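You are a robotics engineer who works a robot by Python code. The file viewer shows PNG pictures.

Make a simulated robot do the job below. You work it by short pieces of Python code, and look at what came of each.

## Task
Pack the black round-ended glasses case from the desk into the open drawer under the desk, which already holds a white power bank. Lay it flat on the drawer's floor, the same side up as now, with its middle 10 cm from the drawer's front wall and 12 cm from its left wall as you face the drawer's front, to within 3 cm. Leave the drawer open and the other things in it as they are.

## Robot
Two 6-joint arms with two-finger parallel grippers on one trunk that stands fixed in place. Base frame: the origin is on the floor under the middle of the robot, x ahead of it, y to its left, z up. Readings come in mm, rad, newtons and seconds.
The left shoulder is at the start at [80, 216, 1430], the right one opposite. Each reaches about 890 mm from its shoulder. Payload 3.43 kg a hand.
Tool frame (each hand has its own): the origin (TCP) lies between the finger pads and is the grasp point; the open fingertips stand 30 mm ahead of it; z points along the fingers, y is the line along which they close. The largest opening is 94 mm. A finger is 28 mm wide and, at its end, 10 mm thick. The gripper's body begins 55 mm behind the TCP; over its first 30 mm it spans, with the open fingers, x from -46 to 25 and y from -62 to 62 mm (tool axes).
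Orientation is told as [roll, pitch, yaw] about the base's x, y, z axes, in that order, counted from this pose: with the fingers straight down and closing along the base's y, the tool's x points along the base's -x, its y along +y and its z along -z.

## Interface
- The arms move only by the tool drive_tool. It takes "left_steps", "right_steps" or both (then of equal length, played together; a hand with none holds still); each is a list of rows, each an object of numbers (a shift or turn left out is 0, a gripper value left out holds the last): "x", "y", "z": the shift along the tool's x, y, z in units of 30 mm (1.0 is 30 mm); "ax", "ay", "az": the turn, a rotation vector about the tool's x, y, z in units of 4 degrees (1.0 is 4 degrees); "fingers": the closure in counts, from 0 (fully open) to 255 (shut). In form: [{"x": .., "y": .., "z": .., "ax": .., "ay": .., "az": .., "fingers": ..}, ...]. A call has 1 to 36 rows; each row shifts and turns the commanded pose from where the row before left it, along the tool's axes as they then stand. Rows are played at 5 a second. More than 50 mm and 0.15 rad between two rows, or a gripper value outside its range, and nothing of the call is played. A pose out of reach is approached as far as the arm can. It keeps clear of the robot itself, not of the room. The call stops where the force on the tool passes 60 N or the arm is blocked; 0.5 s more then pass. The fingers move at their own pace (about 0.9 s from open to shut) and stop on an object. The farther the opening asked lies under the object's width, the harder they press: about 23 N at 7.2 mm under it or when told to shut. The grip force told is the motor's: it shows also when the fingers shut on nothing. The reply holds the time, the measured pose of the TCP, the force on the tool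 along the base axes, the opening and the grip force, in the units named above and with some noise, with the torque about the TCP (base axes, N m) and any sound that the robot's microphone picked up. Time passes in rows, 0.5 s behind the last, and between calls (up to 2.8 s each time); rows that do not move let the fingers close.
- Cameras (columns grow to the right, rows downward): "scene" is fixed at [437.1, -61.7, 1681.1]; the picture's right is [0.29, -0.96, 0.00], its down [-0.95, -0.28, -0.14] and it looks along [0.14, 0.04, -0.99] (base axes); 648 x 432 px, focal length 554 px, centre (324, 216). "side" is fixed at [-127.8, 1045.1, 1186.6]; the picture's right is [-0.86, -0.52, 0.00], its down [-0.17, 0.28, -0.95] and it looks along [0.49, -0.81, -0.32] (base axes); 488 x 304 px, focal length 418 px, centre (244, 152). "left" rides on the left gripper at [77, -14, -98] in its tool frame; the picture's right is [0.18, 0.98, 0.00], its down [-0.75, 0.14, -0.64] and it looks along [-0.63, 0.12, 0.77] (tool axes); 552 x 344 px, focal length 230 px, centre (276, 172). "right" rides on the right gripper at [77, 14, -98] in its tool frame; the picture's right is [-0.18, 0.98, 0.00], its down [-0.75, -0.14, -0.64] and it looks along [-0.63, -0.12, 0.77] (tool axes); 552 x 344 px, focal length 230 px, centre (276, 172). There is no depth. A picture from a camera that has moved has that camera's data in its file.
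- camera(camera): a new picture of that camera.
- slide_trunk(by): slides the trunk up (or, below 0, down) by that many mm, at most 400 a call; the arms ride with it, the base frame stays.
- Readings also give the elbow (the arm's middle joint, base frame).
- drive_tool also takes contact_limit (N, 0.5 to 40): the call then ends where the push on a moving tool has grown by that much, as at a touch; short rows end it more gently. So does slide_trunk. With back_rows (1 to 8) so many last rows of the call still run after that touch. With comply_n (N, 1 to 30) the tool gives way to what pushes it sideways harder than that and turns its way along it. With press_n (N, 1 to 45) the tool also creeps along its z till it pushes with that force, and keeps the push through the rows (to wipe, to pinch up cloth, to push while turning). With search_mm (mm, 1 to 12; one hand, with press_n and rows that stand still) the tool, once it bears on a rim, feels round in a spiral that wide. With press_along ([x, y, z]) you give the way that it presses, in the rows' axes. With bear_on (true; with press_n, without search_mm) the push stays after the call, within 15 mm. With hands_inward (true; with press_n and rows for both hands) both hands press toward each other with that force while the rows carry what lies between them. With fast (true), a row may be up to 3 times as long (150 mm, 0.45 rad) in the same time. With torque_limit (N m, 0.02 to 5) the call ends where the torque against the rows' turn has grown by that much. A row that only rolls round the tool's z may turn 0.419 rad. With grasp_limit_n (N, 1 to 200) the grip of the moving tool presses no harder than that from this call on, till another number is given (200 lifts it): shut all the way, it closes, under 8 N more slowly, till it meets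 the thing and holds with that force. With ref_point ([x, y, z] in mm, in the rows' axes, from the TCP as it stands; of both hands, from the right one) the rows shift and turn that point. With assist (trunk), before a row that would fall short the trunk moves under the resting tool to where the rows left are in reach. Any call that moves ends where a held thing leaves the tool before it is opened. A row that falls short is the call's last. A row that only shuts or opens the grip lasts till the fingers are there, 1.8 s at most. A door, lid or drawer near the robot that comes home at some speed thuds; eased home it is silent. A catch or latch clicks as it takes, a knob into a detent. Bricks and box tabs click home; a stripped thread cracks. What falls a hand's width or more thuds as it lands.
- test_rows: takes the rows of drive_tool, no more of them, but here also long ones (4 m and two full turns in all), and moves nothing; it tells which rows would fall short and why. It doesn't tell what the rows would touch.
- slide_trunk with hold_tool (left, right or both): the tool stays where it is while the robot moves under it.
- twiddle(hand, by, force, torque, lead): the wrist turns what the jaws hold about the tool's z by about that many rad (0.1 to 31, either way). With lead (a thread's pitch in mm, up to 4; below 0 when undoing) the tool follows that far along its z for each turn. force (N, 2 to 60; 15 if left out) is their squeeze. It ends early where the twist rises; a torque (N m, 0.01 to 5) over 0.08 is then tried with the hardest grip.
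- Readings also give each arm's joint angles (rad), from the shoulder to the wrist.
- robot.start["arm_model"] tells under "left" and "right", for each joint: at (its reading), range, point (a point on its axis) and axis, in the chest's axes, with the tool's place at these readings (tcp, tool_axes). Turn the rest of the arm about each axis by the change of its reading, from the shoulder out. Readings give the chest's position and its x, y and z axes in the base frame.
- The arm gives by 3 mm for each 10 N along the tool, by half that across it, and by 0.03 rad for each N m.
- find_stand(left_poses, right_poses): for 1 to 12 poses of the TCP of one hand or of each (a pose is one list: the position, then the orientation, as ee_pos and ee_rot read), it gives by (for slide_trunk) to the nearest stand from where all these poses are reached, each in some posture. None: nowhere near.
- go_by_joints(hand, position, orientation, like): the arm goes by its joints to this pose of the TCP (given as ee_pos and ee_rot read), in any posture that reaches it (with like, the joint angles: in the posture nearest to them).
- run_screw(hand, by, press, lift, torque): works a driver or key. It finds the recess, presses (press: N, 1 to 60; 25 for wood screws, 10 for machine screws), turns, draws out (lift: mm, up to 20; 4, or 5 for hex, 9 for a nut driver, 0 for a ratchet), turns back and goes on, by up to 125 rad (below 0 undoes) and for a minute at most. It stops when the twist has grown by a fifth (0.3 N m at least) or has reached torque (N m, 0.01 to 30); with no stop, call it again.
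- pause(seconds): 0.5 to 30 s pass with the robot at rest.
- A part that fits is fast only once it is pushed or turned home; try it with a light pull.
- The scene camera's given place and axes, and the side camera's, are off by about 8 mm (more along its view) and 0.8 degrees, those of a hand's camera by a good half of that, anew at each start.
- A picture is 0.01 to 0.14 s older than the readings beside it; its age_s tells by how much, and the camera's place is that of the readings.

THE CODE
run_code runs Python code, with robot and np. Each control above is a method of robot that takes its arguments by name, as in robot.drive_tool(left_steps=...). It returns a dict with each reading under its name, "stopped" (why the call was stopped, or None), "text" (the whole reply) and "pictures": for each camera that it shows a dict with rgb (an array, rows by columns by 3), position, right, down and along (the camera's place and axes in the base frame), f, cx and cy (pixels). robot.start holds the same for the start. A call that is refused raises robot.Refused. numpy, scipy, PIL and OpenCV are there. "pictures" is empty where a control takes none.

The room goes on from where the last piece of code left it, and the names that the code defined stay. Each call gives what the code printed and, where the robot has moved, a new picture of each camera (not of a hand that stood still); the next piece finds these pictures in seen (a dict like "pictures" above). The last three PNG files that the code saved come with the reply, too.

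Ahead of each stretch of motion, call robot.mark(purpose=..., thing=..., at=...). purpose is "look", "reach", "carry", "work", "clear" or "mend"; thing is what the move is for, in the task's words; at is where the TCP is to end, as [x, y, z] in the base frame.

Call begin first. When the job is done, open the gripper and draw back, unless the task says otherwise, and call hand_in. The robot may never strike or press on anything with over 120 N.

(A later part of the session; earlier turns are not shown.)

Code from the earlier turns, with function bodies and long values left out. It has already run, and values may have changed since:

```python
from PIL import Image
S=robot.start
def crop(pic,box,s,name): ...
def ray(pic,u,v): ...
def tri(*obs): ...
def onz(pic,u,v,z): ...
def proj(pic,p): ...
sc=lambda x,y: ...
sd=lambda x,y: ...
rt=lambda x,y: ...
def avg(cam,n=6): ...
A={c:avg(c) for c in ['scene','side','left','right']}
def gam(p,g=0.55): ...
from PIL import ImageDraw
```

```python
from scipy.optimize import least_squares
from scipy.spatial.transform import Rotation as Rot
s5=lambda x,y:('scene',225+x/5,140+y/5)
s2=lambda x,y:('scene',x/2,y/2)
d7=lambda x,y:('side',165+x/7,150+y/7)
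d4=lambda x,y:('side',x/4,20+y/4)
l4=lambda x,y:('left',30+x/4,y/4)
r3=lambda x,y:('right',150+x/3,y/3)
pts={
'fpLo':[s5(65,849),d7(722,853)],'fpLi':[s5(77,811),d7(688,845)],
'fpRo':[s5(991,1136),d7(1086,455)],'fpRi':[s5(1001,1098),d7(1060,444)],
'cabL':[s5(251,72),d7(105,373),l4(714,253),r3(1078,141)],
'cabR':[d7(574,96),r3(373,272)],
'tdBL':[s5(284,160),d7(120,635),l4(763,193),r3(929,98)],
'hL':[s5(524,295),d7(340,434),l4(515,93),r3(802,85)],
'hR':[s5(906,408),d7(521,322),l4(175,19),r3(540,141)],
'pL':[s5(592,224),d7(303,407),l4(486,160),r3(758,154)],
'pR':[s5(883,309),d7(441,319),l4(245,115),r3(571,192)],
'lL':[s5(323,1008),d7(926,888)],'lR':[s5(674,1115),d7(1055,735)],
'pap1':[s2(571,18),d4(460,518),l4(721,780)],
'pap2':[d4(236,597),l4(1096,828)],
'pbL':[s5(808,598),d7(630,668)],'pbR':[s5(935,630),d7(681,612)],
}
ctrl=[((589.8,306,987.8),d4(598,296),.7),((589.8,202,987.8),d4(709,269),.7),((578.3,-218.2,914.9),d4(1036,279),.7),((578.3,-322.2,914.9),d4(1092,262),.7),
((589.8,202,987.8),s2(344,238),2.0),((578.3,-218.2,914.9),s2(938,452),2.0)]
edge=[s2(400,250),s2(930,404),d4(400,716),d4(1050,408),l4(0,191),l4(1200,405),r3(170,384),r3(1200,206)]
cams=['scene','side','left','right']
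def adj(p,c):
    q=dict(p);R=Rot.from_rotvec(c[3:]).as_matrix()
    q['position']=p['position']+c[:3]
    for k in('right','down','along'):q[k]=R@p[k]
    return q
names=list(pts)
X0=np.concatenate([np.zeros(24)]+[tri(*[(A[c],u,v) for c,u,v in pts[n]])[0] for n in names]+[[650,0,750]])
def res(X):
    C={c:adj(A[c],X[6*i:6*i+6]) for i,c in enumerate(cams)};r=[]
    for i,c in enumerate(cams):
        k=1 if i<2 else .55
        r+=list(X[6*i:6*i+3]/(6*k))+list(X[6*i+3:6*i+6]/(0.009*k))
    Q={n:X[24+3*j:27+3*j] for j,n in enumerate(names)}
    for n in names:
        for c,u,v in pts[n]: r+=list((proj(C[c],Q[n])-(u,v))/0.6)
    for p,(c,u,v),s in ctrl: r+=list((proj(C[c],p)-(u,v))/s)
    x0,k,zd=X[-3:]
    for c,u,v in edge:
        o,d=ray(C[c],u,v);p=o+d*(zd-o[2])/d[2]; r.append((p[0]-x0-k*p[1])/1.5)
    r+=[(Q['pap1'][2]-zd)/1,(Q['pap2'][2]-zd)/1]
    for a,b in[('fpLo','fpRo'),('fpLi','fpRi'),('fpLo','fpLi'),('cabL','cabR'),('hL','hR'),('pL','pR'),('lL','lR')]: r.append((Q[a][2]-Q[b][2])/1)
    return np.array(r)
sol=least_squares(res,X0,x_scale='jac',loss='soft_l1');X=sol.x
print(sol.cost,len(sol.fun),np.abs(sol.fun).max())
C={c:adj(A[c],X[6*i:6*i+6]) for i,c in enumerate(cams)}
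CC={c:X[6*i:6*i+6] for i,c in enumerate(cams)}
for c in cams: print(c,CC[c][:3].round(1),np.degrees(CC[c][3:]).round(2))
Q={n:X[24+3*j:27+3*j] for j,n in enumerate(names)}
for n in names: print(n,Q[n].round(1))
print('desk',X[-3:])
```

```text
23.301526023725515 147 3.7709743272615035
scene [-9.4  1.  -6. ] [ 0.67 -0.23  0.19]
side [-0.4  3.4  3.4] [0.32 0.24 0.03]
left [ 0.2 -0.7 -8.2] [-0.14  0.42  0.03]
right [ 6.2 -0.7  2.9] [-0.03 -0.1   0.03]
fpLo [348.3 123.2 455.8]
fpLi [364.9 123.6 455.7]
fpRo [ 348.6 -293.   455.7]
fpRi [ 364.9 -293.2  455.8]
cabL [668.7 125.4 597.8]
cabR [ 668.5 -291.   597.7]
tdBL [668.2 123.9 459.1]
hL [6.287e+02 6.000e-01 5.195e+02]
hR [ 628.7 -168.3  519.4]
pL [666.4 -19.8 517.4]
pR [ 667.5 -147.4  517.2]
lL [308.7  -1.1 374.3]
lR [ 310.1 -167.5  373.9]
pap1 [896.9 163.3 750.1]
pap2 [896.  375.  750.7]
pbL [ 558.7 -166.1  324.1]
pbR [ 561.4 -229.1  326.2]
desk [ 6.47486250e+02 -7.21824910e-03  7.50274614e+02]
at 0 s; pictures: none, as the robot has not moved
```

```python
import cv2
boxes={'scene':(290,92,395,155),'side':(166,125,213,154),'left':(38,78,162,136),'right':(425,98,552,160)}
sil={}
for c,b in boxes.items():
    g=A[c]['rgb'][b[1]:b[3],b[0]:b[2]].mean(2).astype(np.float32)
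    g=cv2.resize(g,None,fx=8,fy=8,interpolation=cv2.INTER_CUBIC)
    th={'scene':75,'side':58,'left':55,'right':52}[c]
    m=(g<th).astype(np.uint8)
    m=cv2.morphologyEx(m,cv2.MORPH_CLOSE,np.ones((9,9)))
    cs,_=cv2.findContours(m,cv2.RETR_EXTERNAL,cv2.CHAIN_APPROX_NONE)
    sil[c]=max(cs,key=cv2.contourArea)[:,0]/8+np.array(b[:2])
# hand-picked silhouette points (body without strap)
hp={'scene':[(285+x/10,85+y/10) for x,y in[(108,300),(130,218),(190,153),(265,128),(400,155),(600,208),(800,270),(950,322),(1015,395),(1033,470),(1015,555),(960,622),(880,648),(190,452),(130,385),(400,522),(550,568),(680,598)]],
'left':[(30+x/8,65+y/8) for x,y in[(95,245),(120,185),(200,146),(130,335),(240,428),(400,468),(600,507),(820,532),(1000,462),(1022,400),(985,315),(900,260),(450,170)]],
'right':[(415+x/8,85+y/8) for x,y in[(120,400),(170,325),(260,270),(380,242),(300,568),(500,552),(750,520),(980,472),(1085,435)]],
'side':[(160+x/16,115+y/16) for x,y in[(178,450),(200,400),(350,328),(500,268),(630,240),(730,260),(768,325),(745,385),(600,450),(450,515),(320,555),(220,535)]]}
th_,ph_=np.meshgrid(np.linspace(-np.pi,np.pi,121),np.linspace(-np.pi/2,np.pi/2,41))
sp=lambda a,e:np.sign(a)*np.abs(a)**e
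def shape(p):
    x,y,yaw,a,b,h,e1,e2=p
    L=np.stack([a*sp(np.cos(ph_),e1)*sp(np.cos(th_),e2),b*sp(np.cos(ph_),e1)*sp(np.sin(th_),e2),h*sp(np.sin(ph_),e1)],-1).reshape(-1,3)
    return L@Rot.from_euler('z',yaw).as_matrix().T+[x,y,750.3+h]
def projN(pic,W):
    q=W-pic['position'];w=q@pic['along']
    return np.stack([pic['cx']+pic['f']*(q@pic['right'])/w,pic['cy']+pic['f']*(q@pic['down'])/w],1)
from scipy.spatial import ConvexHull
def r2(p):
    W=shape(p);r=[]
    for c in hp:
        E=ConvexHull(projN(C[c],W)).equations
        r+=list((np.array(hp[c])@E[:,:2].T+E[:,2]).max(1))
    return np.array(r)
s=least_squares(r2,[720,0,0,30,80,20,.6,.6],x_scale=[1,1,.02,1,1,1,.05,.05]);print(s.x.round(3),np.abs(s.fun).max(),s.fun.std())
case=s.x
for z in(765,772):print('strap',onz(C['scene'],285+48,85+60.5,z))
def S5(x,y,z):return onz(C['scene'],225+x/5,140+y/5,z)
for z in (300,310,320):
    print(z,'floor L',S5(217,812,z),S5(404,202,z),'floor R',S5(872,1006,z),S5(1038,390,z))
for z in (420,430,440):
    print(z,'top L in',S5(188,815,z),S5(380,194,z),'out',S5(160,813,z),'R in',S5(903,1040,z),S5(1076,398,z))
def ony(pic,u,v,y):
    o,d=ray(pic,u,v);return (o+d*(y-o[1])/d[1]).round(1)
for y in(-255,-260): print('side: right wall floor',ony(C['side'],165+560/7,150+574/7,y),'top',ony(C['side'],165+760/7,150+457/7,y))
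for y in(98,103): print('side: left wall top outer',ony(C['side'],165+500/7,150+784/7,y))
```

```text
[ 7.14106e+02  2.87100e+00 -4.00000e-03  2.93990e+01  7.91830e+01
  2.04250e+01  7.10000e-01  5.36000e-01] 2.961439750734314 0.7182588786129521
strap [675.7   8.1 765. ]
strap [673.7   7.6 772. ]
300 floor L [376.6  80.8 300. ] [695.2  83.  300. ] floor R [ 380.3 -251.7  300. ] [ 694.9 -249.4  300. ]
310 floor L [377.   79.7 310. ] [693.3  82.  310. ] floor R [ 380.7 -250.3  310. ] [ 692.9 -248.   310. ]
320 floor L [377.3  78.7 320. ] [691.3  80.9 320. ] floor R [ 381.  -248.9  320. ] [ 691.  -246.6  320. ]
420 top L in [376.   80.5 420. ] [672.3  82.2 420. ] out [373.2  92.8 420. ] R in [ 374.3 -252.1  420. ] [ 673.  -250.5  420. ]
430 top L in [376.4  79.3 430. ] [670.3  81.1 430. ] out [373.6  91.5 430. ] R in [ 374.7 -250.6  430. ] [ 671. -249.  430.]
440 top L in [376.8  78.2 440. ] [668.4  79.9 440. ] out [374.1  90.3 440. ] R in [ 375.2 -249.   440. ] [ 669.1 -247.4  440. ]
side: right wall floor [ 655.5 -255.   309.4] top [ 525.9 -255.   422.2]
side: right wall floor [ 658.5 -260.   306. ] top [ 528.4 -260.   419.2]
side: left wall top outer [474.5  98.  431.5]
side: left wall top outer [471.4 103.  435.4]
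at 0 s; pictures: none, as the robot has not moved
```

```python
R0=np.diag([-1.,1,-1])
def Rof(rpy): return Rot.from_euler('xyz',rpy).as_matrix()@R0
def rpyof(R): return Rot.from_matrix(R@R0.T).as_euler('xyz')
def Rg(phi,psi=0,yaw=-90): # lean phi toward the right shoulder, psi outward
    return Rot.from_euler('y',-psi,degrees=True).as_matrix()@Rot.from_euler('x',phi,degrees=True).as_matrix()@Rot.from_euler('z',yaw,degrees=True).as_matrix()@R0
M=S['arm_model']
def fk(h,q):
    m=M[h];R=np.eye(3);t=np.zeros(3);pts_=[]
    for i in range(7):
        a=np.array(m['axis'][i]);p=np.array(m['point'][i]);pts_.append(R@p+t)
        if not a.any():continue
        Ri=Rot.from_rotvec(a/np.linalg.norm(a)*(q[i]-m['at'][i])).as_matrix()
        t=t+R@(p-Ri@p);R=R@Ri
    return R@np.array(m['tcp'])+t,R@np.array(m['tool_axes']).T,pts_
def ik(h,p,R,H,q0=None):
    idx=[0,1,3,4,5,6];q0=np.array(M[h]['at'] if q0 is None else q0)
    def f(x):
        q=np.zeros(7);q[idx]=x;pp,RR,_=fk(h,q)
        return np.r_[pp+[0,0,H]-p,200*Rot.from_matrix(RR@R.T).as_rotvec()]
    s=least_squares(f,q0[idx]);q=np.zeros(7);q[idx]=s.x
    return q.round(2),round(float(np.linalg.norm(s.fun)),1)
print(Rg(20).round(2),rpyof(Rg(20)))
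for phi in (0,20,25):
  for H in (1100,1130,1150):
    print(phi,H,[ik('right',np.array(p),Rg(phi),H) for p in[(711,-3,788),(711,-20,840),(650,-15,820),(590,-25,812),(540,-35,770)]],sep='\n  ')
for psi in(10,20,25):
  for p in[(660,-50,865),(680,-40,865),(690,-40,875)]:
    print(psi,p,[ik('right',np.array(p),Rg(22,psi),H) for H in(1430,1145)])
print(ik('right',np.array([475,-46,348]),Rg(22),1030))
print(ik('left',np.array([520,260,975]),R0,1430))
print(robot.find_stand(right_poses=[[711,-3,788,*rpyof(Rg(22))],[590,-25,812,*rpyof(Rg(22))]])['text'])
print(robot.find_stand(right_poses=[[475,-46,345,*rpyof(Rg(22))]])['text'])
```

```text
[[-0.    1.    0.  ]
 [ 0.94  0.    0.34]
 [ 0.34  0.   -0.94]] [ 0.          0.34906585 -1.57079633]
0
  1100
  [(array([-0.32,  1.16,  0.  ,  0.55,  0.  , -1.7 ,  1.9 ]), 0.0), (array([-0.3 ,  1.15,  0.  ,  0.71,  0.  , -1.87,  1.87]), 0.0), (array([-0.34,  0.91,  0.  ,  1.16,  0.  , -2.07,  1.91]), 0.0), (array([-0.36,  0.73,  0.  ,  1.49,  0.  , -2.22,  1.93]), 0.0), (array([-0.37,  0.55,  0.  ,  1.68,  0.  , -2.23,  1.94]), 0.0)]
0
  1130
  [(array([-0.32,  1.17,  0.  ,  0.43,  0.  , -1.6 ,  1.9 ]), 0.0), (array([-0.3 ,  1.13,  0.  ,  0.67,  0.  , -1.8 ,  1.87]), 0.0), (array([-0.34,  0.87,  0.  ,  1.13,  0.  , -2.01,  1.91]), 0.0), (array([-0.36,  0.69,  0.  ,  1.46,  0.  , -2.15,  1.93]), 0.0), (array([-0.37,  0.51,  0.  ,  1.64,  0.  , -2.15,  1.94]), 0.0)]
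0
  1150
  [(array([-0.32,  1.24,  0.  ,  0.22,  0.  , -1.45,  1.9 ]), 0.4), (array([-0.3 ,  1.12,  0.  ,  0.63,  0.  , -1.75,  1.87]), 0.0), (array([-0.34,  0.85,  0.  ,  1.11,  0.  , -1.96,  1.91]), 0.0), (array([-0.36,  0.66,  0.  ,  1.44,  0.  , -2.1 ,  1.93]), 0.0), (array([-0.37,  0.48,  0.  ,  1.61,  0.  , -2.1 ,  1.94]), 0.0)]
20
  1100
  [(array([-0.22,  1.03,  0.  ,  0.77,  0.34, -1.71,  1.86]), 0.0), (array([-0.2 ,  1.06,  0.  ,  0.88,  0.36, -1.85,  1.88]), 0.0), (array([-0.22,  0.83,  0.  ,  1.27,  0.37, -1.99,  1.97]), 0.0), (array([-0.23,  0.66,  0.  ,  1.58,  0.4 , -2.12,  2.03]), 0.0), (array([-0.24,  0.48,  0.  ,  1.75,  0.4 , -2.11,  2.04]), 0.0)]
20
  1130
  [(array([-0.22,  1.02,  0.  ,  0.7 ,  0.34, -1.63,  1.83]), 0.0), (array([-0.2 ,  1.03,  0.  ,  0.84,  0.35, -1.79,  1.86]), 0.0), (array([-0.22,  0.8 ,  0.  ,  1.24,  0.36, -1.93,  1.94]), 0.0), (array([-0.23,  0.62,  0.  ,  1.55,  0.38, -2.05,  2.  ]), 0.0), (array([-0.24,  0.44,  0.  ,  1.71,  0.38, -2.04,  2.  ]), 0.0)]
20
  1150
  [(array([-0.22,  1.02,  0.  ,  0.64,  0.34, -1.57,  1.81]), 0.0), (array([-0.2 ,  1.01,  0.  ,  0.81,  0.35, -1.74,  1.84]), 0.0), (array([-0.22,  0.77,  0.  ,  1.22,  0.36, -1.89,  1.93]), 0.0), (array([-0.23,  0.6 ,  0.  ,  1.52,  0.38, -2.01,  1.98]), 0.0), (array([-0.24,  0.42,  0.  ,  1.68,  0.37, -1.99,  1.98]), 0.0)]
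25
  1100
  [(array([-0.2 ,  1.01,  0.  ,  0.79,  0.43, -1.7 ,  1.84]), 0.0), (array([-0.17,  1.04,  0.  ,  0.9 ,  0.45, -1.83,  1.88]), 0.0), (array([-0.2 ,  0.81,  0.  ,  1.29,  0.47, -1.97,  1.98]), 0.0), (array([-0.2 ,  0.64,  0.  ,  1.59,  0.49, -2.08,  2.05]), 0.0), (array([-0.2 ,  0.46,  0.  ,  1.76,  0.49, -2.07,  2.05]), 0.0)]
25
  1130
  [(array([-0.2 ,  1.  ,  0.  ,  0.72,  0.43, -1.62,  1.81]), 0.0), (array([-0.17,  1.01,  0.  ,  0.86,  0.44, -1.77,  1.85]), 0.0), (array([-0.2 ,  0.78,  0.  ,  1.25,  0.45, -1.91,  1.95]), 0.0), (array([-0.2 ,  0.6 ,  0.  ,  1.56,  0.48, -2.02,  2.01]), 0.0), (array([-0.2 ,  0.42,  0.  ,  1.72,  0.47, -2.  ,  2.  ]), 0.0)]
25
  1150
  [(array([-0.2 ,  1.  ,  0.  ,  0.66,  0.43, -1.56,  1.78]), 0.0), (array([-0.17,  0.99,  0.  ,  0.83,  0.44, -1.73,  1.83]), 0.0), (array([-0.2 ,  0.76,  0.  ,  1.23,  0.45, -1.86,  1.92]), 0.0), (array([-0.2 ,  0.58,  0.  ,  1.53,  0.47, -1.97,  1.99]), 0.0), (array([-0.2 ,  0.4 ,  0.  ,  1.69,  0.46, -1.95,  1.98]), 0.0)]
10 (660, -50, 865) [(array([-0.16,  0.69,  0.  ,  0.61,  0.4 , -1.09,  1.55]), 0.0), (array([-0.16,  0.74,  0.  ,  1.43,  0.37, -1.91,  1.87]), 0.0)]
10 (680, -40, 865) [(array([-0.17,  0.89,  0.  ,  0.22,  0.44, -0.9 ,  1.47]), 3.9), (array([-0.17,  0.8 ,  0.  ,  1.32,  0.36, -1.86,  1.86]), 0.0)]
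10 (690, -40, 875) [(array([-0.17,  0.9 ,  0.  ,  0.22,  0.44, -0.91,  1.48]), 6.2), (array([-0.17,  0.84,  0.  ,  1.27,  0.36, -1.85,  1.85]), 0.0)]
20 (660, -50, 865) [(array([-0.17,  0.54,  0.  ,  0.85,  0.38, -1.01,  1.53]), 0.0), (array([-0.17,  0.65,  0.  ,  1.58,  0.33, -1.81,  1.82]), 0.0)]
20 (680, -40, 865) [(array([-0.18,  0.65,  0.  ,  0.66,  0.4 , -0.93,  1.51]), 0.0), (array([-0.18,  0.7 ,  0.  ,  1.48,  0.32, -1.76,  1.81]), 0.0)]
20 (690, -40, 875) [(array([-0.18,  0.68,  0.  ,  0.62,  0.4 , -0.94,  1.5 ]), 0.0), (array([-0.18,  0.74,  0.  ,  1.43,  0.32, -1.76,  1.81]), 0.0)]
25 (660, -50, 865) [(array([-0.18,  0.48,  0.  ,  0.92,  0.38, -0.95,  1.51]), 0.0), (array([-0.18,  0.6 ,  0.  ,  1.64,  0.31, -1.74,  1.79]), 0.0)]
25 (680, -40, 865) [(array([-0.19,  0.58,  0.  ,  0.76,  0.39, -0.88,  1.49]), 0.0), (array([-0.19,  0.66,  0.  ,  1.54,  0.3 , -1.7 ,  1.79]), 0.0)]
25 (690, -40, 875) [(array([-0.18,  0.61,  0.  ,  0.74,  0.39, -0.89,  1.49]), 0.0), (array([-0.18,  0.69,  0.  ,  1.5 ,  0.3 , -1.7 ,  1.79]), 0.0)]
(array([-0.23,  0.24,  0.  ,  0.96,  0.41, -1.14,  1.64]), 0.0)
(array([ 0.1 ,  0.28,  0.  ,  1.69, -0.  , -1.97, -0.1 ]), 0.0)
by: None
by: -600.0
at 0 s; pictures: scene, side
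```

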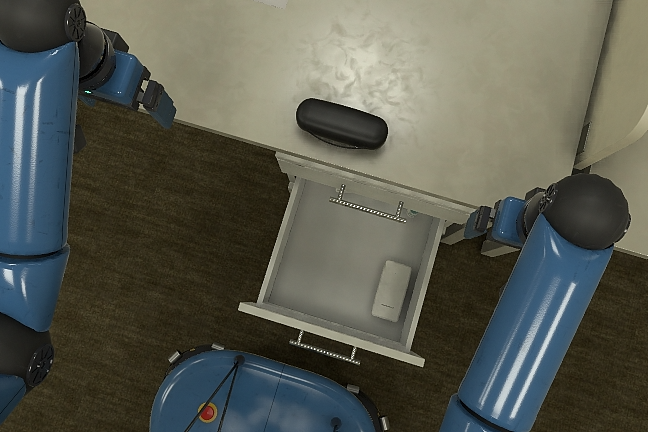

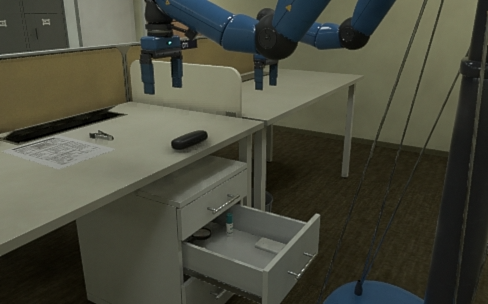

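```python
from scipy.spatial.transform import Slerp
def rows_from(p,R,poses,fingers=None):
    rows=[];p=np.array(p,float)
    for i,(p2,R2) in enumerate(poses):
        d=R.T@(np.array(p2)-p)/30; a=np.degrees(Rot.from_matrix(R.T@R2).as_rotvec())/4
        row=dict(zip(['x','y','z','ax','ay','az'],map(float,np.r_[d,a])))
        if fingers is not None: row['fingers']=float(fingers[i] if hasattr(fingers,'__len__') else fingers)
        rows.append(row);p=np.array(p2,float);R=R2
    return rows
for p,phi,psi in[((711,-3,788),22,0),((711,-3,788),0,0),((711,-3,788),30,0),((711,-3,788),22,10),((590,-25,812),22,0),((475,-46,345),0,0),((475,-46,345),10,0),((475,-46,345),22,0),((475,-46,500),22,0),((550,-46,345),22,0)]:
    print(p,phi,psi,robot.find_stand(right_poses=[[*p,*rpyof(Rg(phi,psi))]])['text'])
for p,phi,psi in[((711,3,788),-22,0),((475,-40,345),0,0),((475,-40,345),-20,0)]:
    print('L',p,phi,psi,robot.find_stand(left_poses=[[*p,*rpyof(Rg(phi,psi,90))]])['text'])
pr=np.array(S['right_ee_pos']);Rr=Rof(S['right_ee_rot'])
for p,phi,psi,H in[((665,-45,865),22,15,1430),((665,-45,865),22,15,1150),((711,-3,788),22,0,1150),((711,-3,788),22,0,1130),((590,-25,812),22,0,1150),((475,-46,500),22,0,1150),((475,-46,600),22,0,1150),((475,-46,340),22,0,1030),((475,-46,340),22,0,950),((475,-46,340),22,0,880)]:
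    t=robot.test_rows(right_steps=rows_from(pr,Rr,[(np.array(p)+[0,0,1430-H],Rg(phi,psi))]))
    print(p,phi,psi,H,t['text'])
```

```text
(711, -3, 788) 22 0 by: -400.0
(711, -3, 788) 0 0 by: None
(711, -3, 788) 30 0 by: -400.0
(711, -3, 788) 22 10 by: -400.0
(590, -25, 812) 22 0 by: -200.0
(475, -46, 345) 0 0 by: -600.0
(475, -46, 345) 10 0 by: -600.0
(475, -46, 345) 22 0 by: -600.0
(475, -46, 500) 22 0 by: -400.0
(550, -46, 345) 22 0 by: -700.0
L (711, 3, 788) -22 0 by: -400.0
L (475, -40, 345) 0 0 by: -600.0
L (475, -40, 345) -20 0 by: -600.0
(665, -45, 865) 22 15 1430 every row is in reach
(665, -45, 865) 22 15 1150 every row is in reach
(711, -3, 788) 22 0 1150 every row is in reach
(711, -3, 788) 22 0 1130 every row is in reach
(590, -25, 812) 22 0 1150 right hand would fall short: row 1 (row 1: joint 5 at its end (1 is at the shoulder); short by 139.0 mm and 0.785 rad; another posture of the arm reaches the last pose; with assist the robot looks for a place from which the rows are in reach)
(475, -46, 500) 22 0 1150 every row is in reach
(475, -46, 600) 22 0 1150 every row is in reach
(475, -46, 340) 22 0 1030 every row is in reach
(475, -46, 340) 22 0 950 every row is in reach
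(475, -46, 340) 22 0 880 every row is in reach
at 0 s; pictures: scene, side
```

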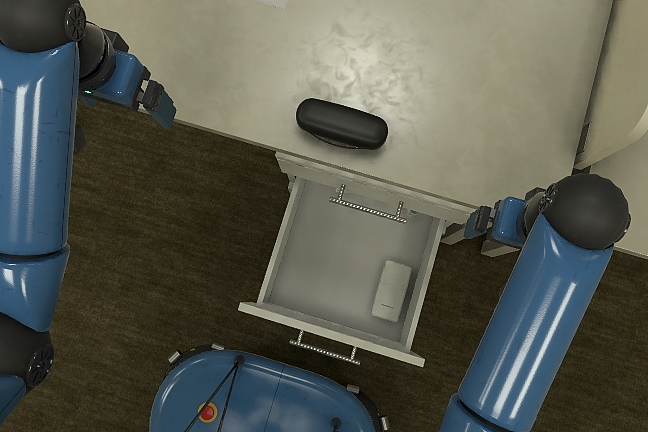

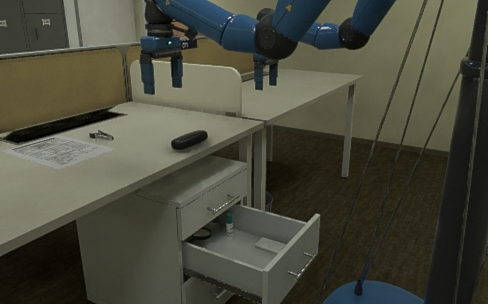

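```python
from scipy.interpolate import PchipInterpolator, CubicSpline
def path(p0,Ra,way,n):
    ps=np.array([p0]+[w[0] for w in way],float);Rs=[Ra]+[w[1] for w in way]
    rv=np.array([Rot.from_matrix(R@Ra.T).as_rotvec() for R in Rs])
    d=np.r_[0,np.cumsum(np.hypot(np.linalg.norm(np.diff(ps,axis=0),axis=1),200*np.linalg.norm(np.diff(rv,axis=0),axis=1)))];d/=d[-1]
    fp=PchipInterpolator(d,ps);fr=PchipInterpolator(d,rv)
    t=(np.arange(n)+.5)/n;v=np.minimum(1,np.minimum(t,1-t)/.25);v=np.sin(v*np.pi/2);u=np.cumsum(v)/v.sum()
    return [(fp(x),Rot.from_rotvec(fr(x)).as_matrix()@Ra) for x in u]
def chk(rows):
    return max(30*np.linalg.norm([r['x'],r['y'],r['z']]) for r in rows),max(np.radians(4)*np.linalg.norm([r['ax'],r['ay'],r['az']]) for r in rows)
PHI=20
pl=np.array(S['left_ee_pos']);Rl=Rof(S['left_ee_rot'])
rowsR=rows_from(pr,Rr,path(pr,Rr,[((665,-42,868),Rg(PHI,15))],15),0)
rowsL=rows_from(pl,Rl,path(pl,Rl,[((530,258,965),R0)],15),0)
print(chk(rowsR),chk(rowsL),robot.test_rows(right_steps=rowsR,left_steps=rowsL)['text'])
dz=np.array([0,0,290.])
way=[((665,-42,868),Rg(PHI,15)),((705,-20,838),Rg(PHI,3)),((711,-3,788),Rg(PHI)),((705,-5,822),Rg(PHI)),((650,-15,832),Rg(PHI,7)),((580,-25,815),Rg(PHI,11)),((520,-38,750),Rg(PHI,9)),((485,-44,640),Rg(PHI,3)),((476,-46,500),Rg(PHI))]
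print(robot.test_rows(right_steps=rows_from(pr,Rr,[(np.array(p)+dz,R) for p,R in way]))['text'])
for p,R in way:print(p,ik('right',np.array(p),R,1140))
```

```text
(np.float64(20.787096932949954), np.float64(0.12772849712561024)) (np.float64(6.487246758694393), np.float64(0.00018160974572885364)) every row is in reach
every row is in reach
(665, -42, 868) (array([-0.19,  0.73,  0.  ,  1.48,  0.31, -1.87,  1.86]), 0.0)
(705, -20, 838) (array([-0.2 ,  0.95,  0.  ,  0.96,  0.34, -1.78,  1.85]), 0.0)
(711, -3, 788) (array([-0.22,  1.02,  0.  ,  0.67,  0.34, -1.6 ,  1.82]), 0.0)
(705, -5, 822) (array([-0.22,  0.99,  0.  ,  0.82,  0.34, -1.73,  1.86]), 0.0)
(650, -15, 832) (array([-0.23,  0.73,  0.  ,  1.37,  0.33, -1.88,  1.92]), 0.0)
(580, -25, 815) (array([-0.25,  0.5 ,  0.  ,  1.73,  0.31, -1.94,  1.95]), 0.0)
(520, -38, 750) (array([-0.26,  0.28,  0.  ,  1.85,  0.31, -1.88,  1.93]), 0.0)
(485, -44, 640) (array([-0.25,  0.15,  0.  ,  1.68,  0.33, -1.68,  1.87]), 0.0)
(476, -46, 500) (array([-0.25,  0.19,  0.  ,  1.18,  0.35, -1.3 ,  1.73]), 0.0)
at 0 s; pictures: scene, side
```

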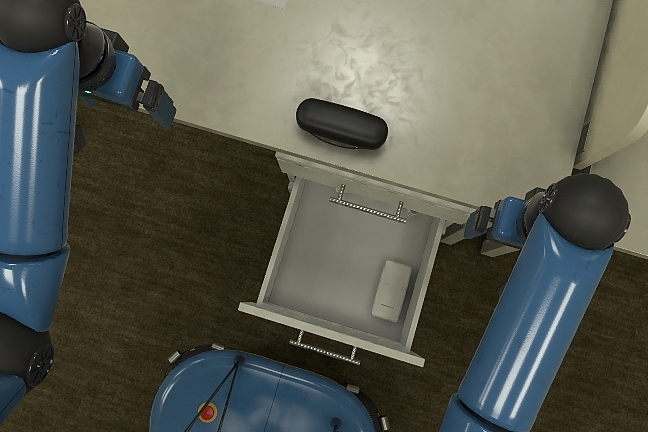

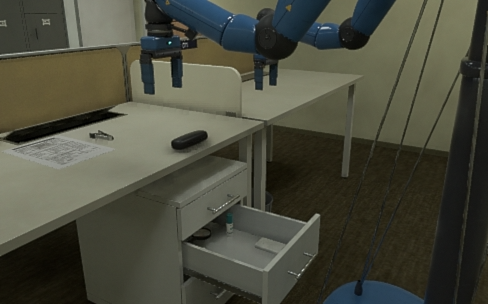

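```python
robot.mark(purpose='reach',thing='black glasses case',at=[711,-3,788])
r=robot.drive_tool(right_steps=rowsR,left_steps=rowsL);print(r['text'])
if r['stopped'] is None and r['left_ee_pos'][0]<540 and np.linalg.norm(np.array(r['right_ee_pos'])-[665,-42,868])<8:
    r=robot.slide_trunk(by=float(1140-r['chest position'][2]),hold_tool='right');print(r['text'])
```

```text
time: 3.5
left_ee_pos: [530.8, 257.6, 965.3]
left_ee_rot: [0.002, 0.0, 0.001]
left_force: [0.5, 0.3, 0.0]
left_moment: [-0.01, 0.0, 0.02]
left_gripper_width: 94.2
left_grip_force: 0.0
left_joint angles: [0.093, 0.3, 0.0, 1.632, 0.0, -1.93, -0.094]
left_elbow: [222.2, 229.1, 1095.4]
right_ee_pos: [663.7, -42.6, 869.1]
right_ee_rot: [0.276, 0.34, -1.479]
right_force: [0.3, 1.0, 0.4]
right_moment: [-0.03, 0.04, 0.01]
right_gripper_width: 94.0
right_grip_force: 0.0
right_joint angles: [-0.19, 0.62, 0.0, 0.744, 0.34, -1.068, 1.595]
right_elbow: [314.2, -167.1, 1160.2]
left joints allow a turn about the tool's z of: [2.793, -2.967]
right joints allow a turn about the tool's z of: [1.396, -4.538]
trunk travel left (down, up): [-761.0, 79.0]
chest position: [-0.1, -0.0, 1429.5]
chest axes: [[1.0, 0.0, -0.0004], [0.0, 1.0, 0.0], [0.0004, 0.0, 1.0]]
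time: 8.2
left_ee_pos: [531.7, 257.7, 676.4]
left_ee_rot: [0.002, 0.0, 0.001]
left_force: [-0.4, -0.5, -1.0]
left_moment: [0.02, 0.0, -0.02]
left_gripper_width: 94.2
left_grip_force: 0.0
left_joint angles: [0.094, 0.3, 0.0, 1.63, 0.0, -1.929, -0.094]
left_elbow: [221.4, 225.2, 804.9]
right_ee_pos: [664.1, -40.5, 869.7]
right_ee_rot: [0.277, 0.34, -1.479]
right_force: [0.5, 0.4, 1.0]
right_moment: [0.0, -0.03, -0.02]
right_gripper_width: 94.0
right_grip_force: 0.0
right_joint angles: [-0.19, 0.726, 0.0, 1.487, 0.312, -1.876, 1.861]
right_elbow: [343.6, -165.7, 897.2]
trunk travel left (down, up): [-472.0, 368.0]
chest position: [0.4, 0.0, 1140.7]
chest axes: [[1.0, 0.0, -0.0004], [0.0, 1.0, -0.0001], [0.0004, 0.0001, 1.0]]
at 8 s; pictures: scene, right, left, side
```

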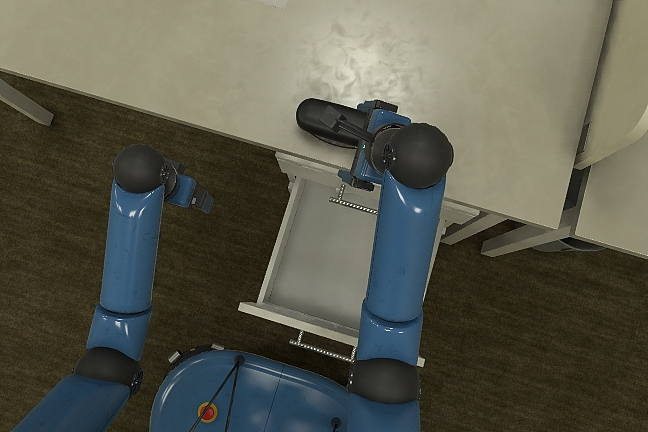

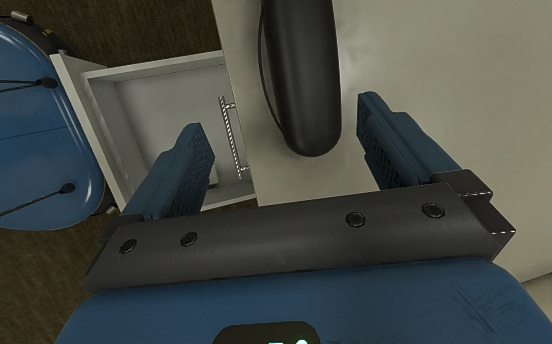

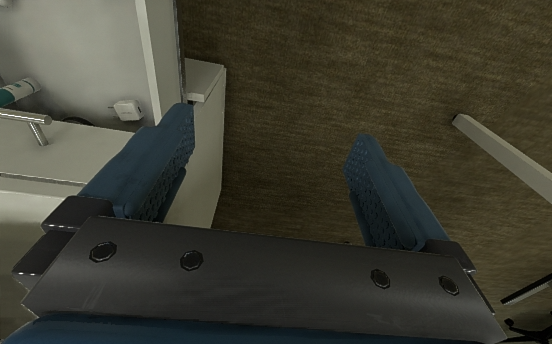

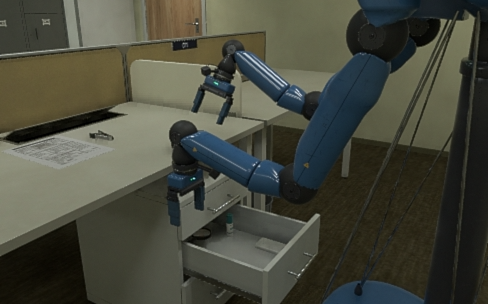

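```python
def axes(p):return np.stack([p['right'],p['down'],p['along']],1)
def corr(c,p):
    if c in('scene','side'): return adj(p,CC[c])
    T=axes(p)@axes(A[c]).T
    return adj(p,np.r_[T@CC[c][:3],T@CC[c][3:]])
def overlay(c,p,name,s=2,W=None,lines=(),g=.7):
    im=Image.fromarray(gam(p,g)['rgb'].astype(np.uint8));im=im.resize((im.width*s,im.height*s),Image.BICUBIC);d=ImageDraw.Draw(im)
    for q,col in((p,'yellow'),(corr(c,p),'red')):
        if W is not None:
            uv=projN(q,W);h=ConvexHull(uv).vertices;d.line([tuple(x*s) for x in uv[np.r_[h,h[0]]]],fill=col)
        for L in lines: d.line([tuple(proj(q,x)*s) for x in L],fill=col)
    im.save(name)
DL=[[(660,81,312),(378,80,312),(378,-250,312),(660,-249,312)],[(660,81,425),(378,80,425),(378,-250,425),(660,-249,425)],[(648,-200,750),(647,100,750)]]
overlay('right',seen['right'],'a.png',W=shape(case),lines=DL)
overlay('left',seen['left'],'b.png',lines=DL[:2])
pic1={k:dict(v) for k,v in seen.items()}
for q in(seen['right'],corr('right',seen['right'])):
    print(q['position'],[onz(q,u,v,771) for u,v in[(259,50),(269,60),(338,60),(313,156)]])
crop(gam(seen['right'],.7),(30,30,270,220),5,'c.png')
```

```text
[647.4  -1.6 987.5] [array([681.4,  33. , 771. ]), array([688.5,  24.1, 771. ]), array([751.7,  14.6, 771. ]), array([716.7, -69.7, 771. ])]
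[646.54375637  -8.42064788 987.87176101] [array([680.5,  25.8, 771. ]), array([687.6,  16.9, 771. ]), array([750.9,   7.4, 771. ]), array([716., -77., 771.])]
at 8 s; pictures: a.png, b.png, c.png
```

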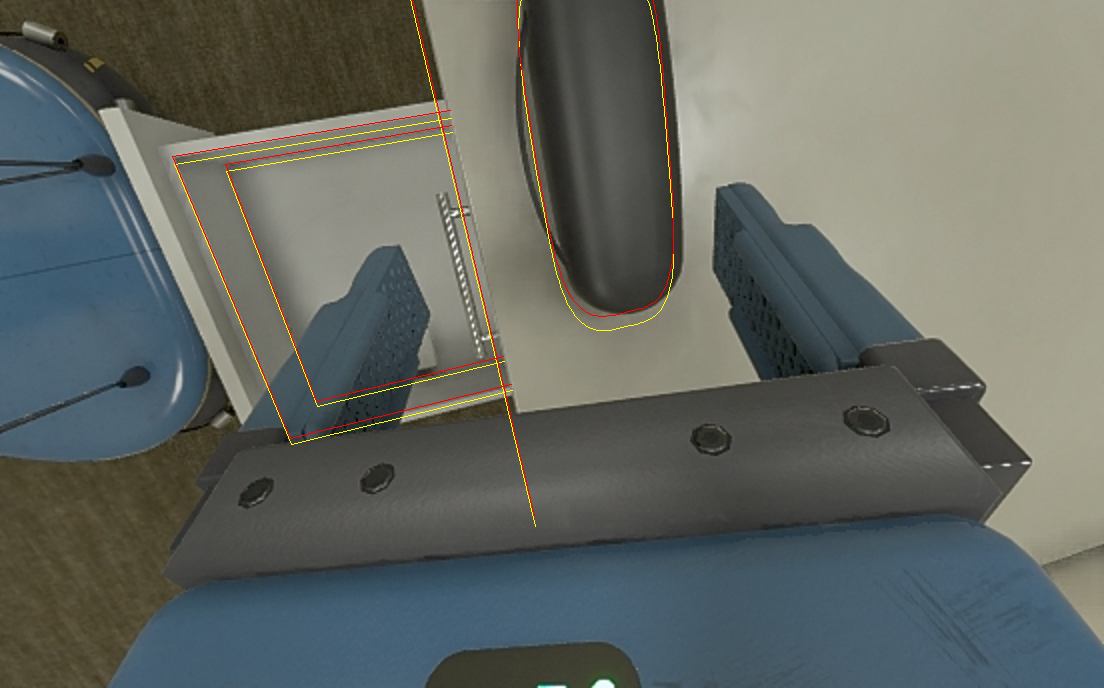

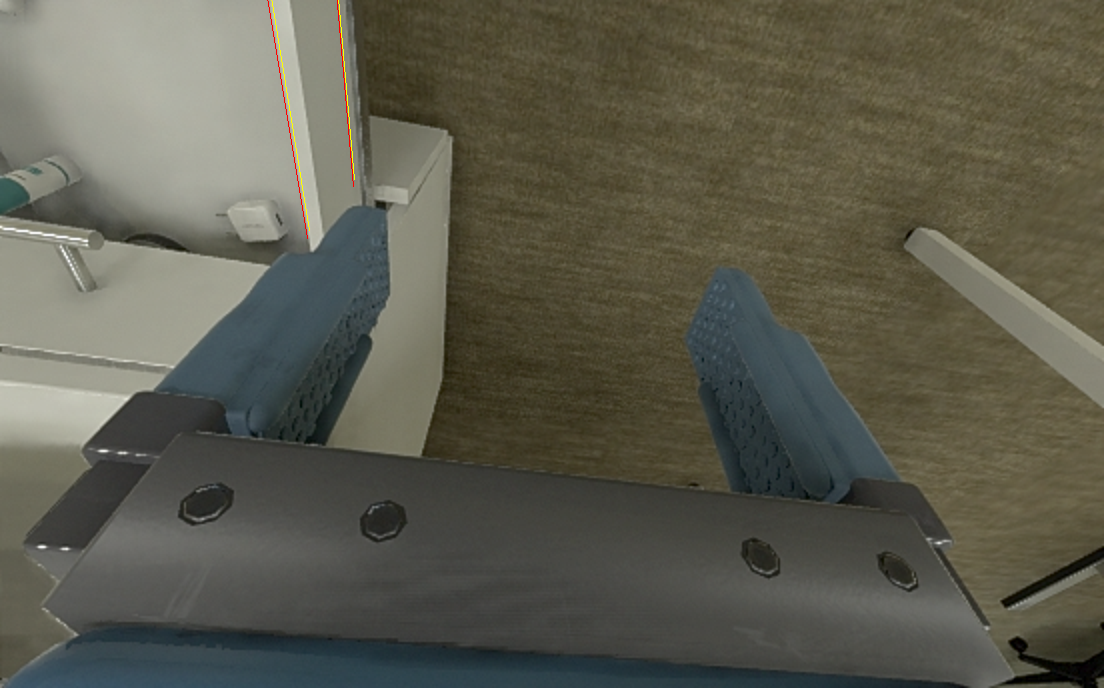

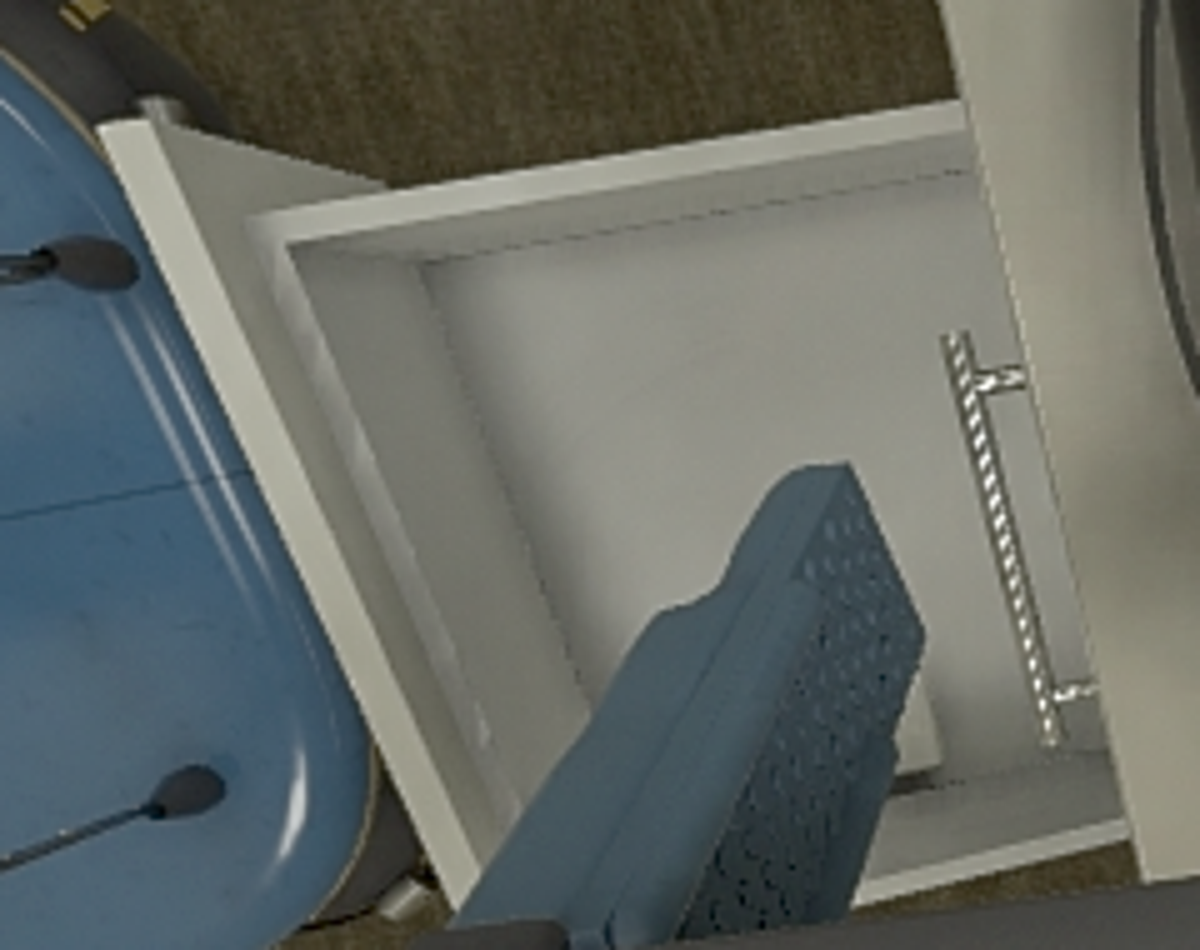

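```python
def cur(r):return np.array(r['right_ee_pos']),Rof(r['right_ee_rot'])
def brief(r):
    print(r['stopped']);print('\n'.join(l for l in r['text'].split('\n') if not l.startswith(('left_m','left_g','left_j','left_elb','left_ee_rot','chest axes'))))
p,R=cur(r)
rows=rows_from(p,R,path(p,R,[((710,-19,837),Rg(PHI,2)),((714,-2,788.5),Rg(PHI))],11),0)
t=robot.test_rows(right_steps=rows)['text'];print(chk(rows),t)
if 'every row' in t:
    robot.mark(purpose='reach',thing='black glasses case',at=[714,-2,788.5])
    r=robot.drive_tool(right_steps=rows);brief(r)
```

```text
(np.float64(14.747594951582466), np.float64(0.05244424053209407)) every row is in reach
None
time: 10.8
left_ee_pos: [531.7, 257.8, 676.0]
left_force: [-0.3, 0.5, 0.2]
right_ee_pos: [714.5, -4.3, 786.2]
right_ee_rot: [0.007, 0.341, -1.562]
right_force: [0.2, 0.4, -0.2]
right_moment: [0.0, -0.01, -0.01]
right_gripper_width: 94.0
right_grip_force: 0.0
right_joint angles: [-0.222, 1.031, 0.0, 0.635, 0.333, -1.583, 1.803]
right_elbow: [400.3, -145.2, 985.0]
right joints allow a turn about the tool's z of: [1.047, -4.712]
trunk travel left (down, up): [-472.0, 368.0]
chest position: [0.4, 0.0, 1140.8]
at 11 s; pictures: scene, right, side
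```

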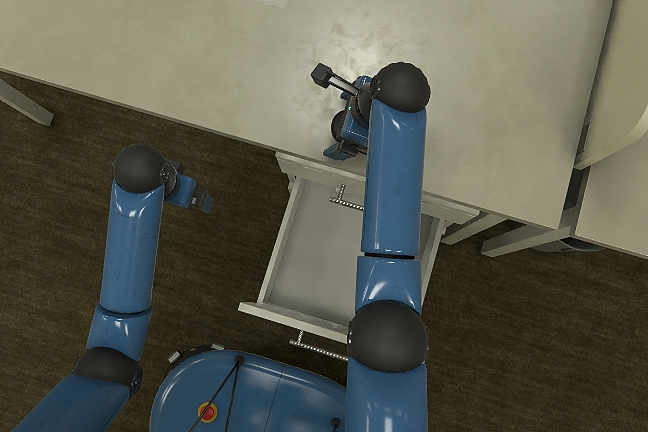

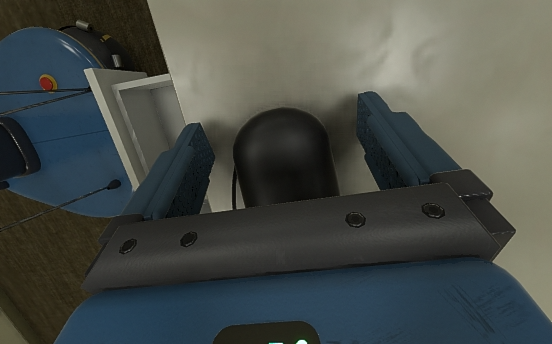

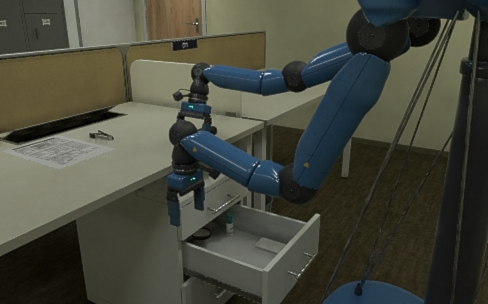

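```python
pic2={k:dict(v) for k,v in seen.items()}
overlay('right',seen['right'],'a.png',W=shape(case))
crop(gam(seen['side'],.6),(160,95,230,165),12,'b.png')
r=robot.drive_tool(right_steps=[{'fingers':255}]);brief(r)
```

```text
None
time: 12.2
left_ee_pos: [531.6, 257.7, 676.1]
left_force: [-0.7, 0.3, -0.2]
right_ee_pos: [714.6, -4.6, 786.6]
right_ee_rot: [0.007, 0.348, -1.563]
right_force: [-1.0, -0.4, 0.8]
right_mean force: [-0.2, -0.11, 0.63]
right_moment: [-0.03, 0.0, -0.01]
right_gripper_width: 57.9
right_grip_force: 21.5
right_joint angles: [-0.22, 1.033, 0.0, 0.632, 0.339, -1.581, 1.803]
right_elbow: [401.0, -145.6, 986.0]
right joints allow a turn about the tool's z of: [1.047, -4.712]
trunk travel left (down, up): [-472.0, 368.0]
chest position: [0.1, -0.1, 1140.8]
at 12 s; pictures: scene, right, side, a.png, b.png
```

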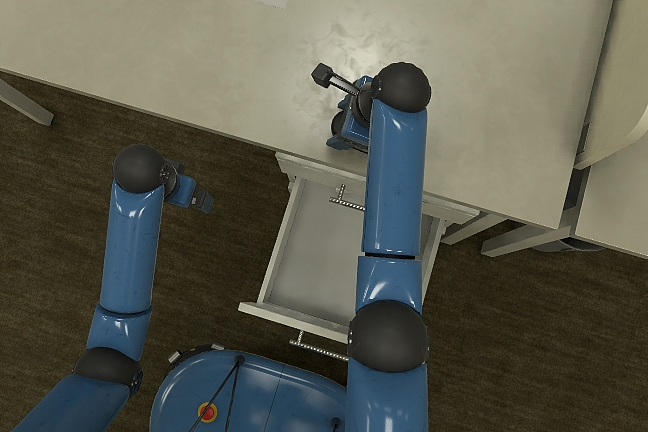

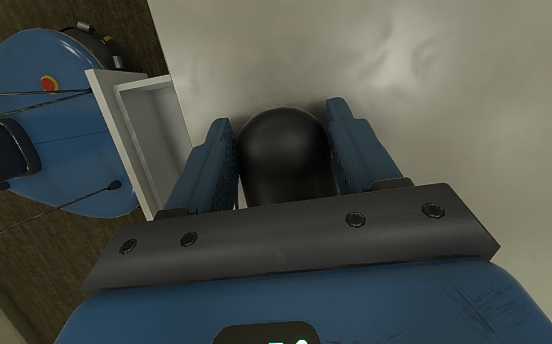

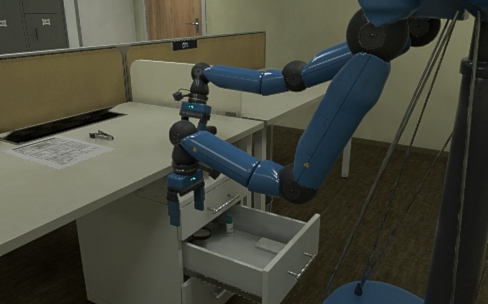

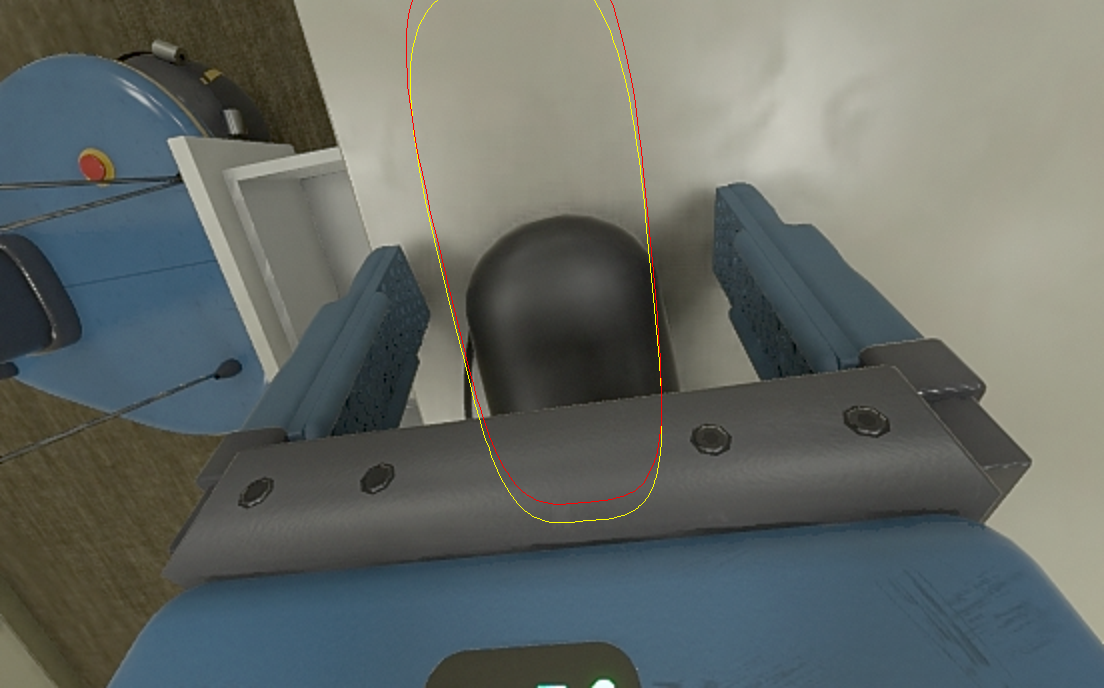

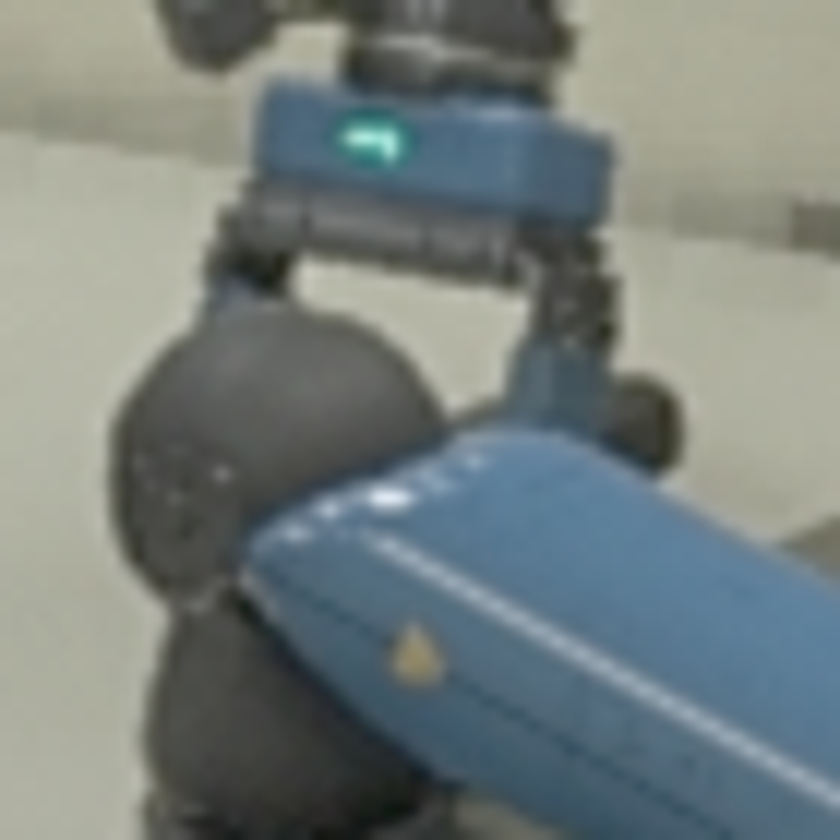

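```python
B={c:avg(c,4) for c in ['scene','side','right']}
crop(gam(B['scene'],.6),(280,60,480,200),6,'a.png')
crop(gam(B['right'],.55),(190,70,390,230),6,'b.png')
crop(gam(B['side'],.6),(160,95,240,165),12,'c.png')
for q in(B['right'],corr('right',B['right'])):
    print(q['position'],[onz(q,u,v,771) for u,v in[(281,107),(238,150),(326,140)]])
print(onz(C['scene'],331.5,125,771),onz(C['scene'],295.8,115,771))
```

```text
[728.2  35.1 905.8] [array([721.4,  25.5, 771. ]), array([691.5,   4.8, 771. ]), array([744.5,   2.8, 771. ])]
[727.51766578  28.27548785 906.399441  ] [array([720.7,  18.4, 771. ]), array([690.7,  -2.5, 771. ]), array([743.9,  -4.4, 771. ])]
[707.5  20.3 771. ] [707.   83.5 771. ]
at 12 s; pictures: a.png, b.png, c.png
```

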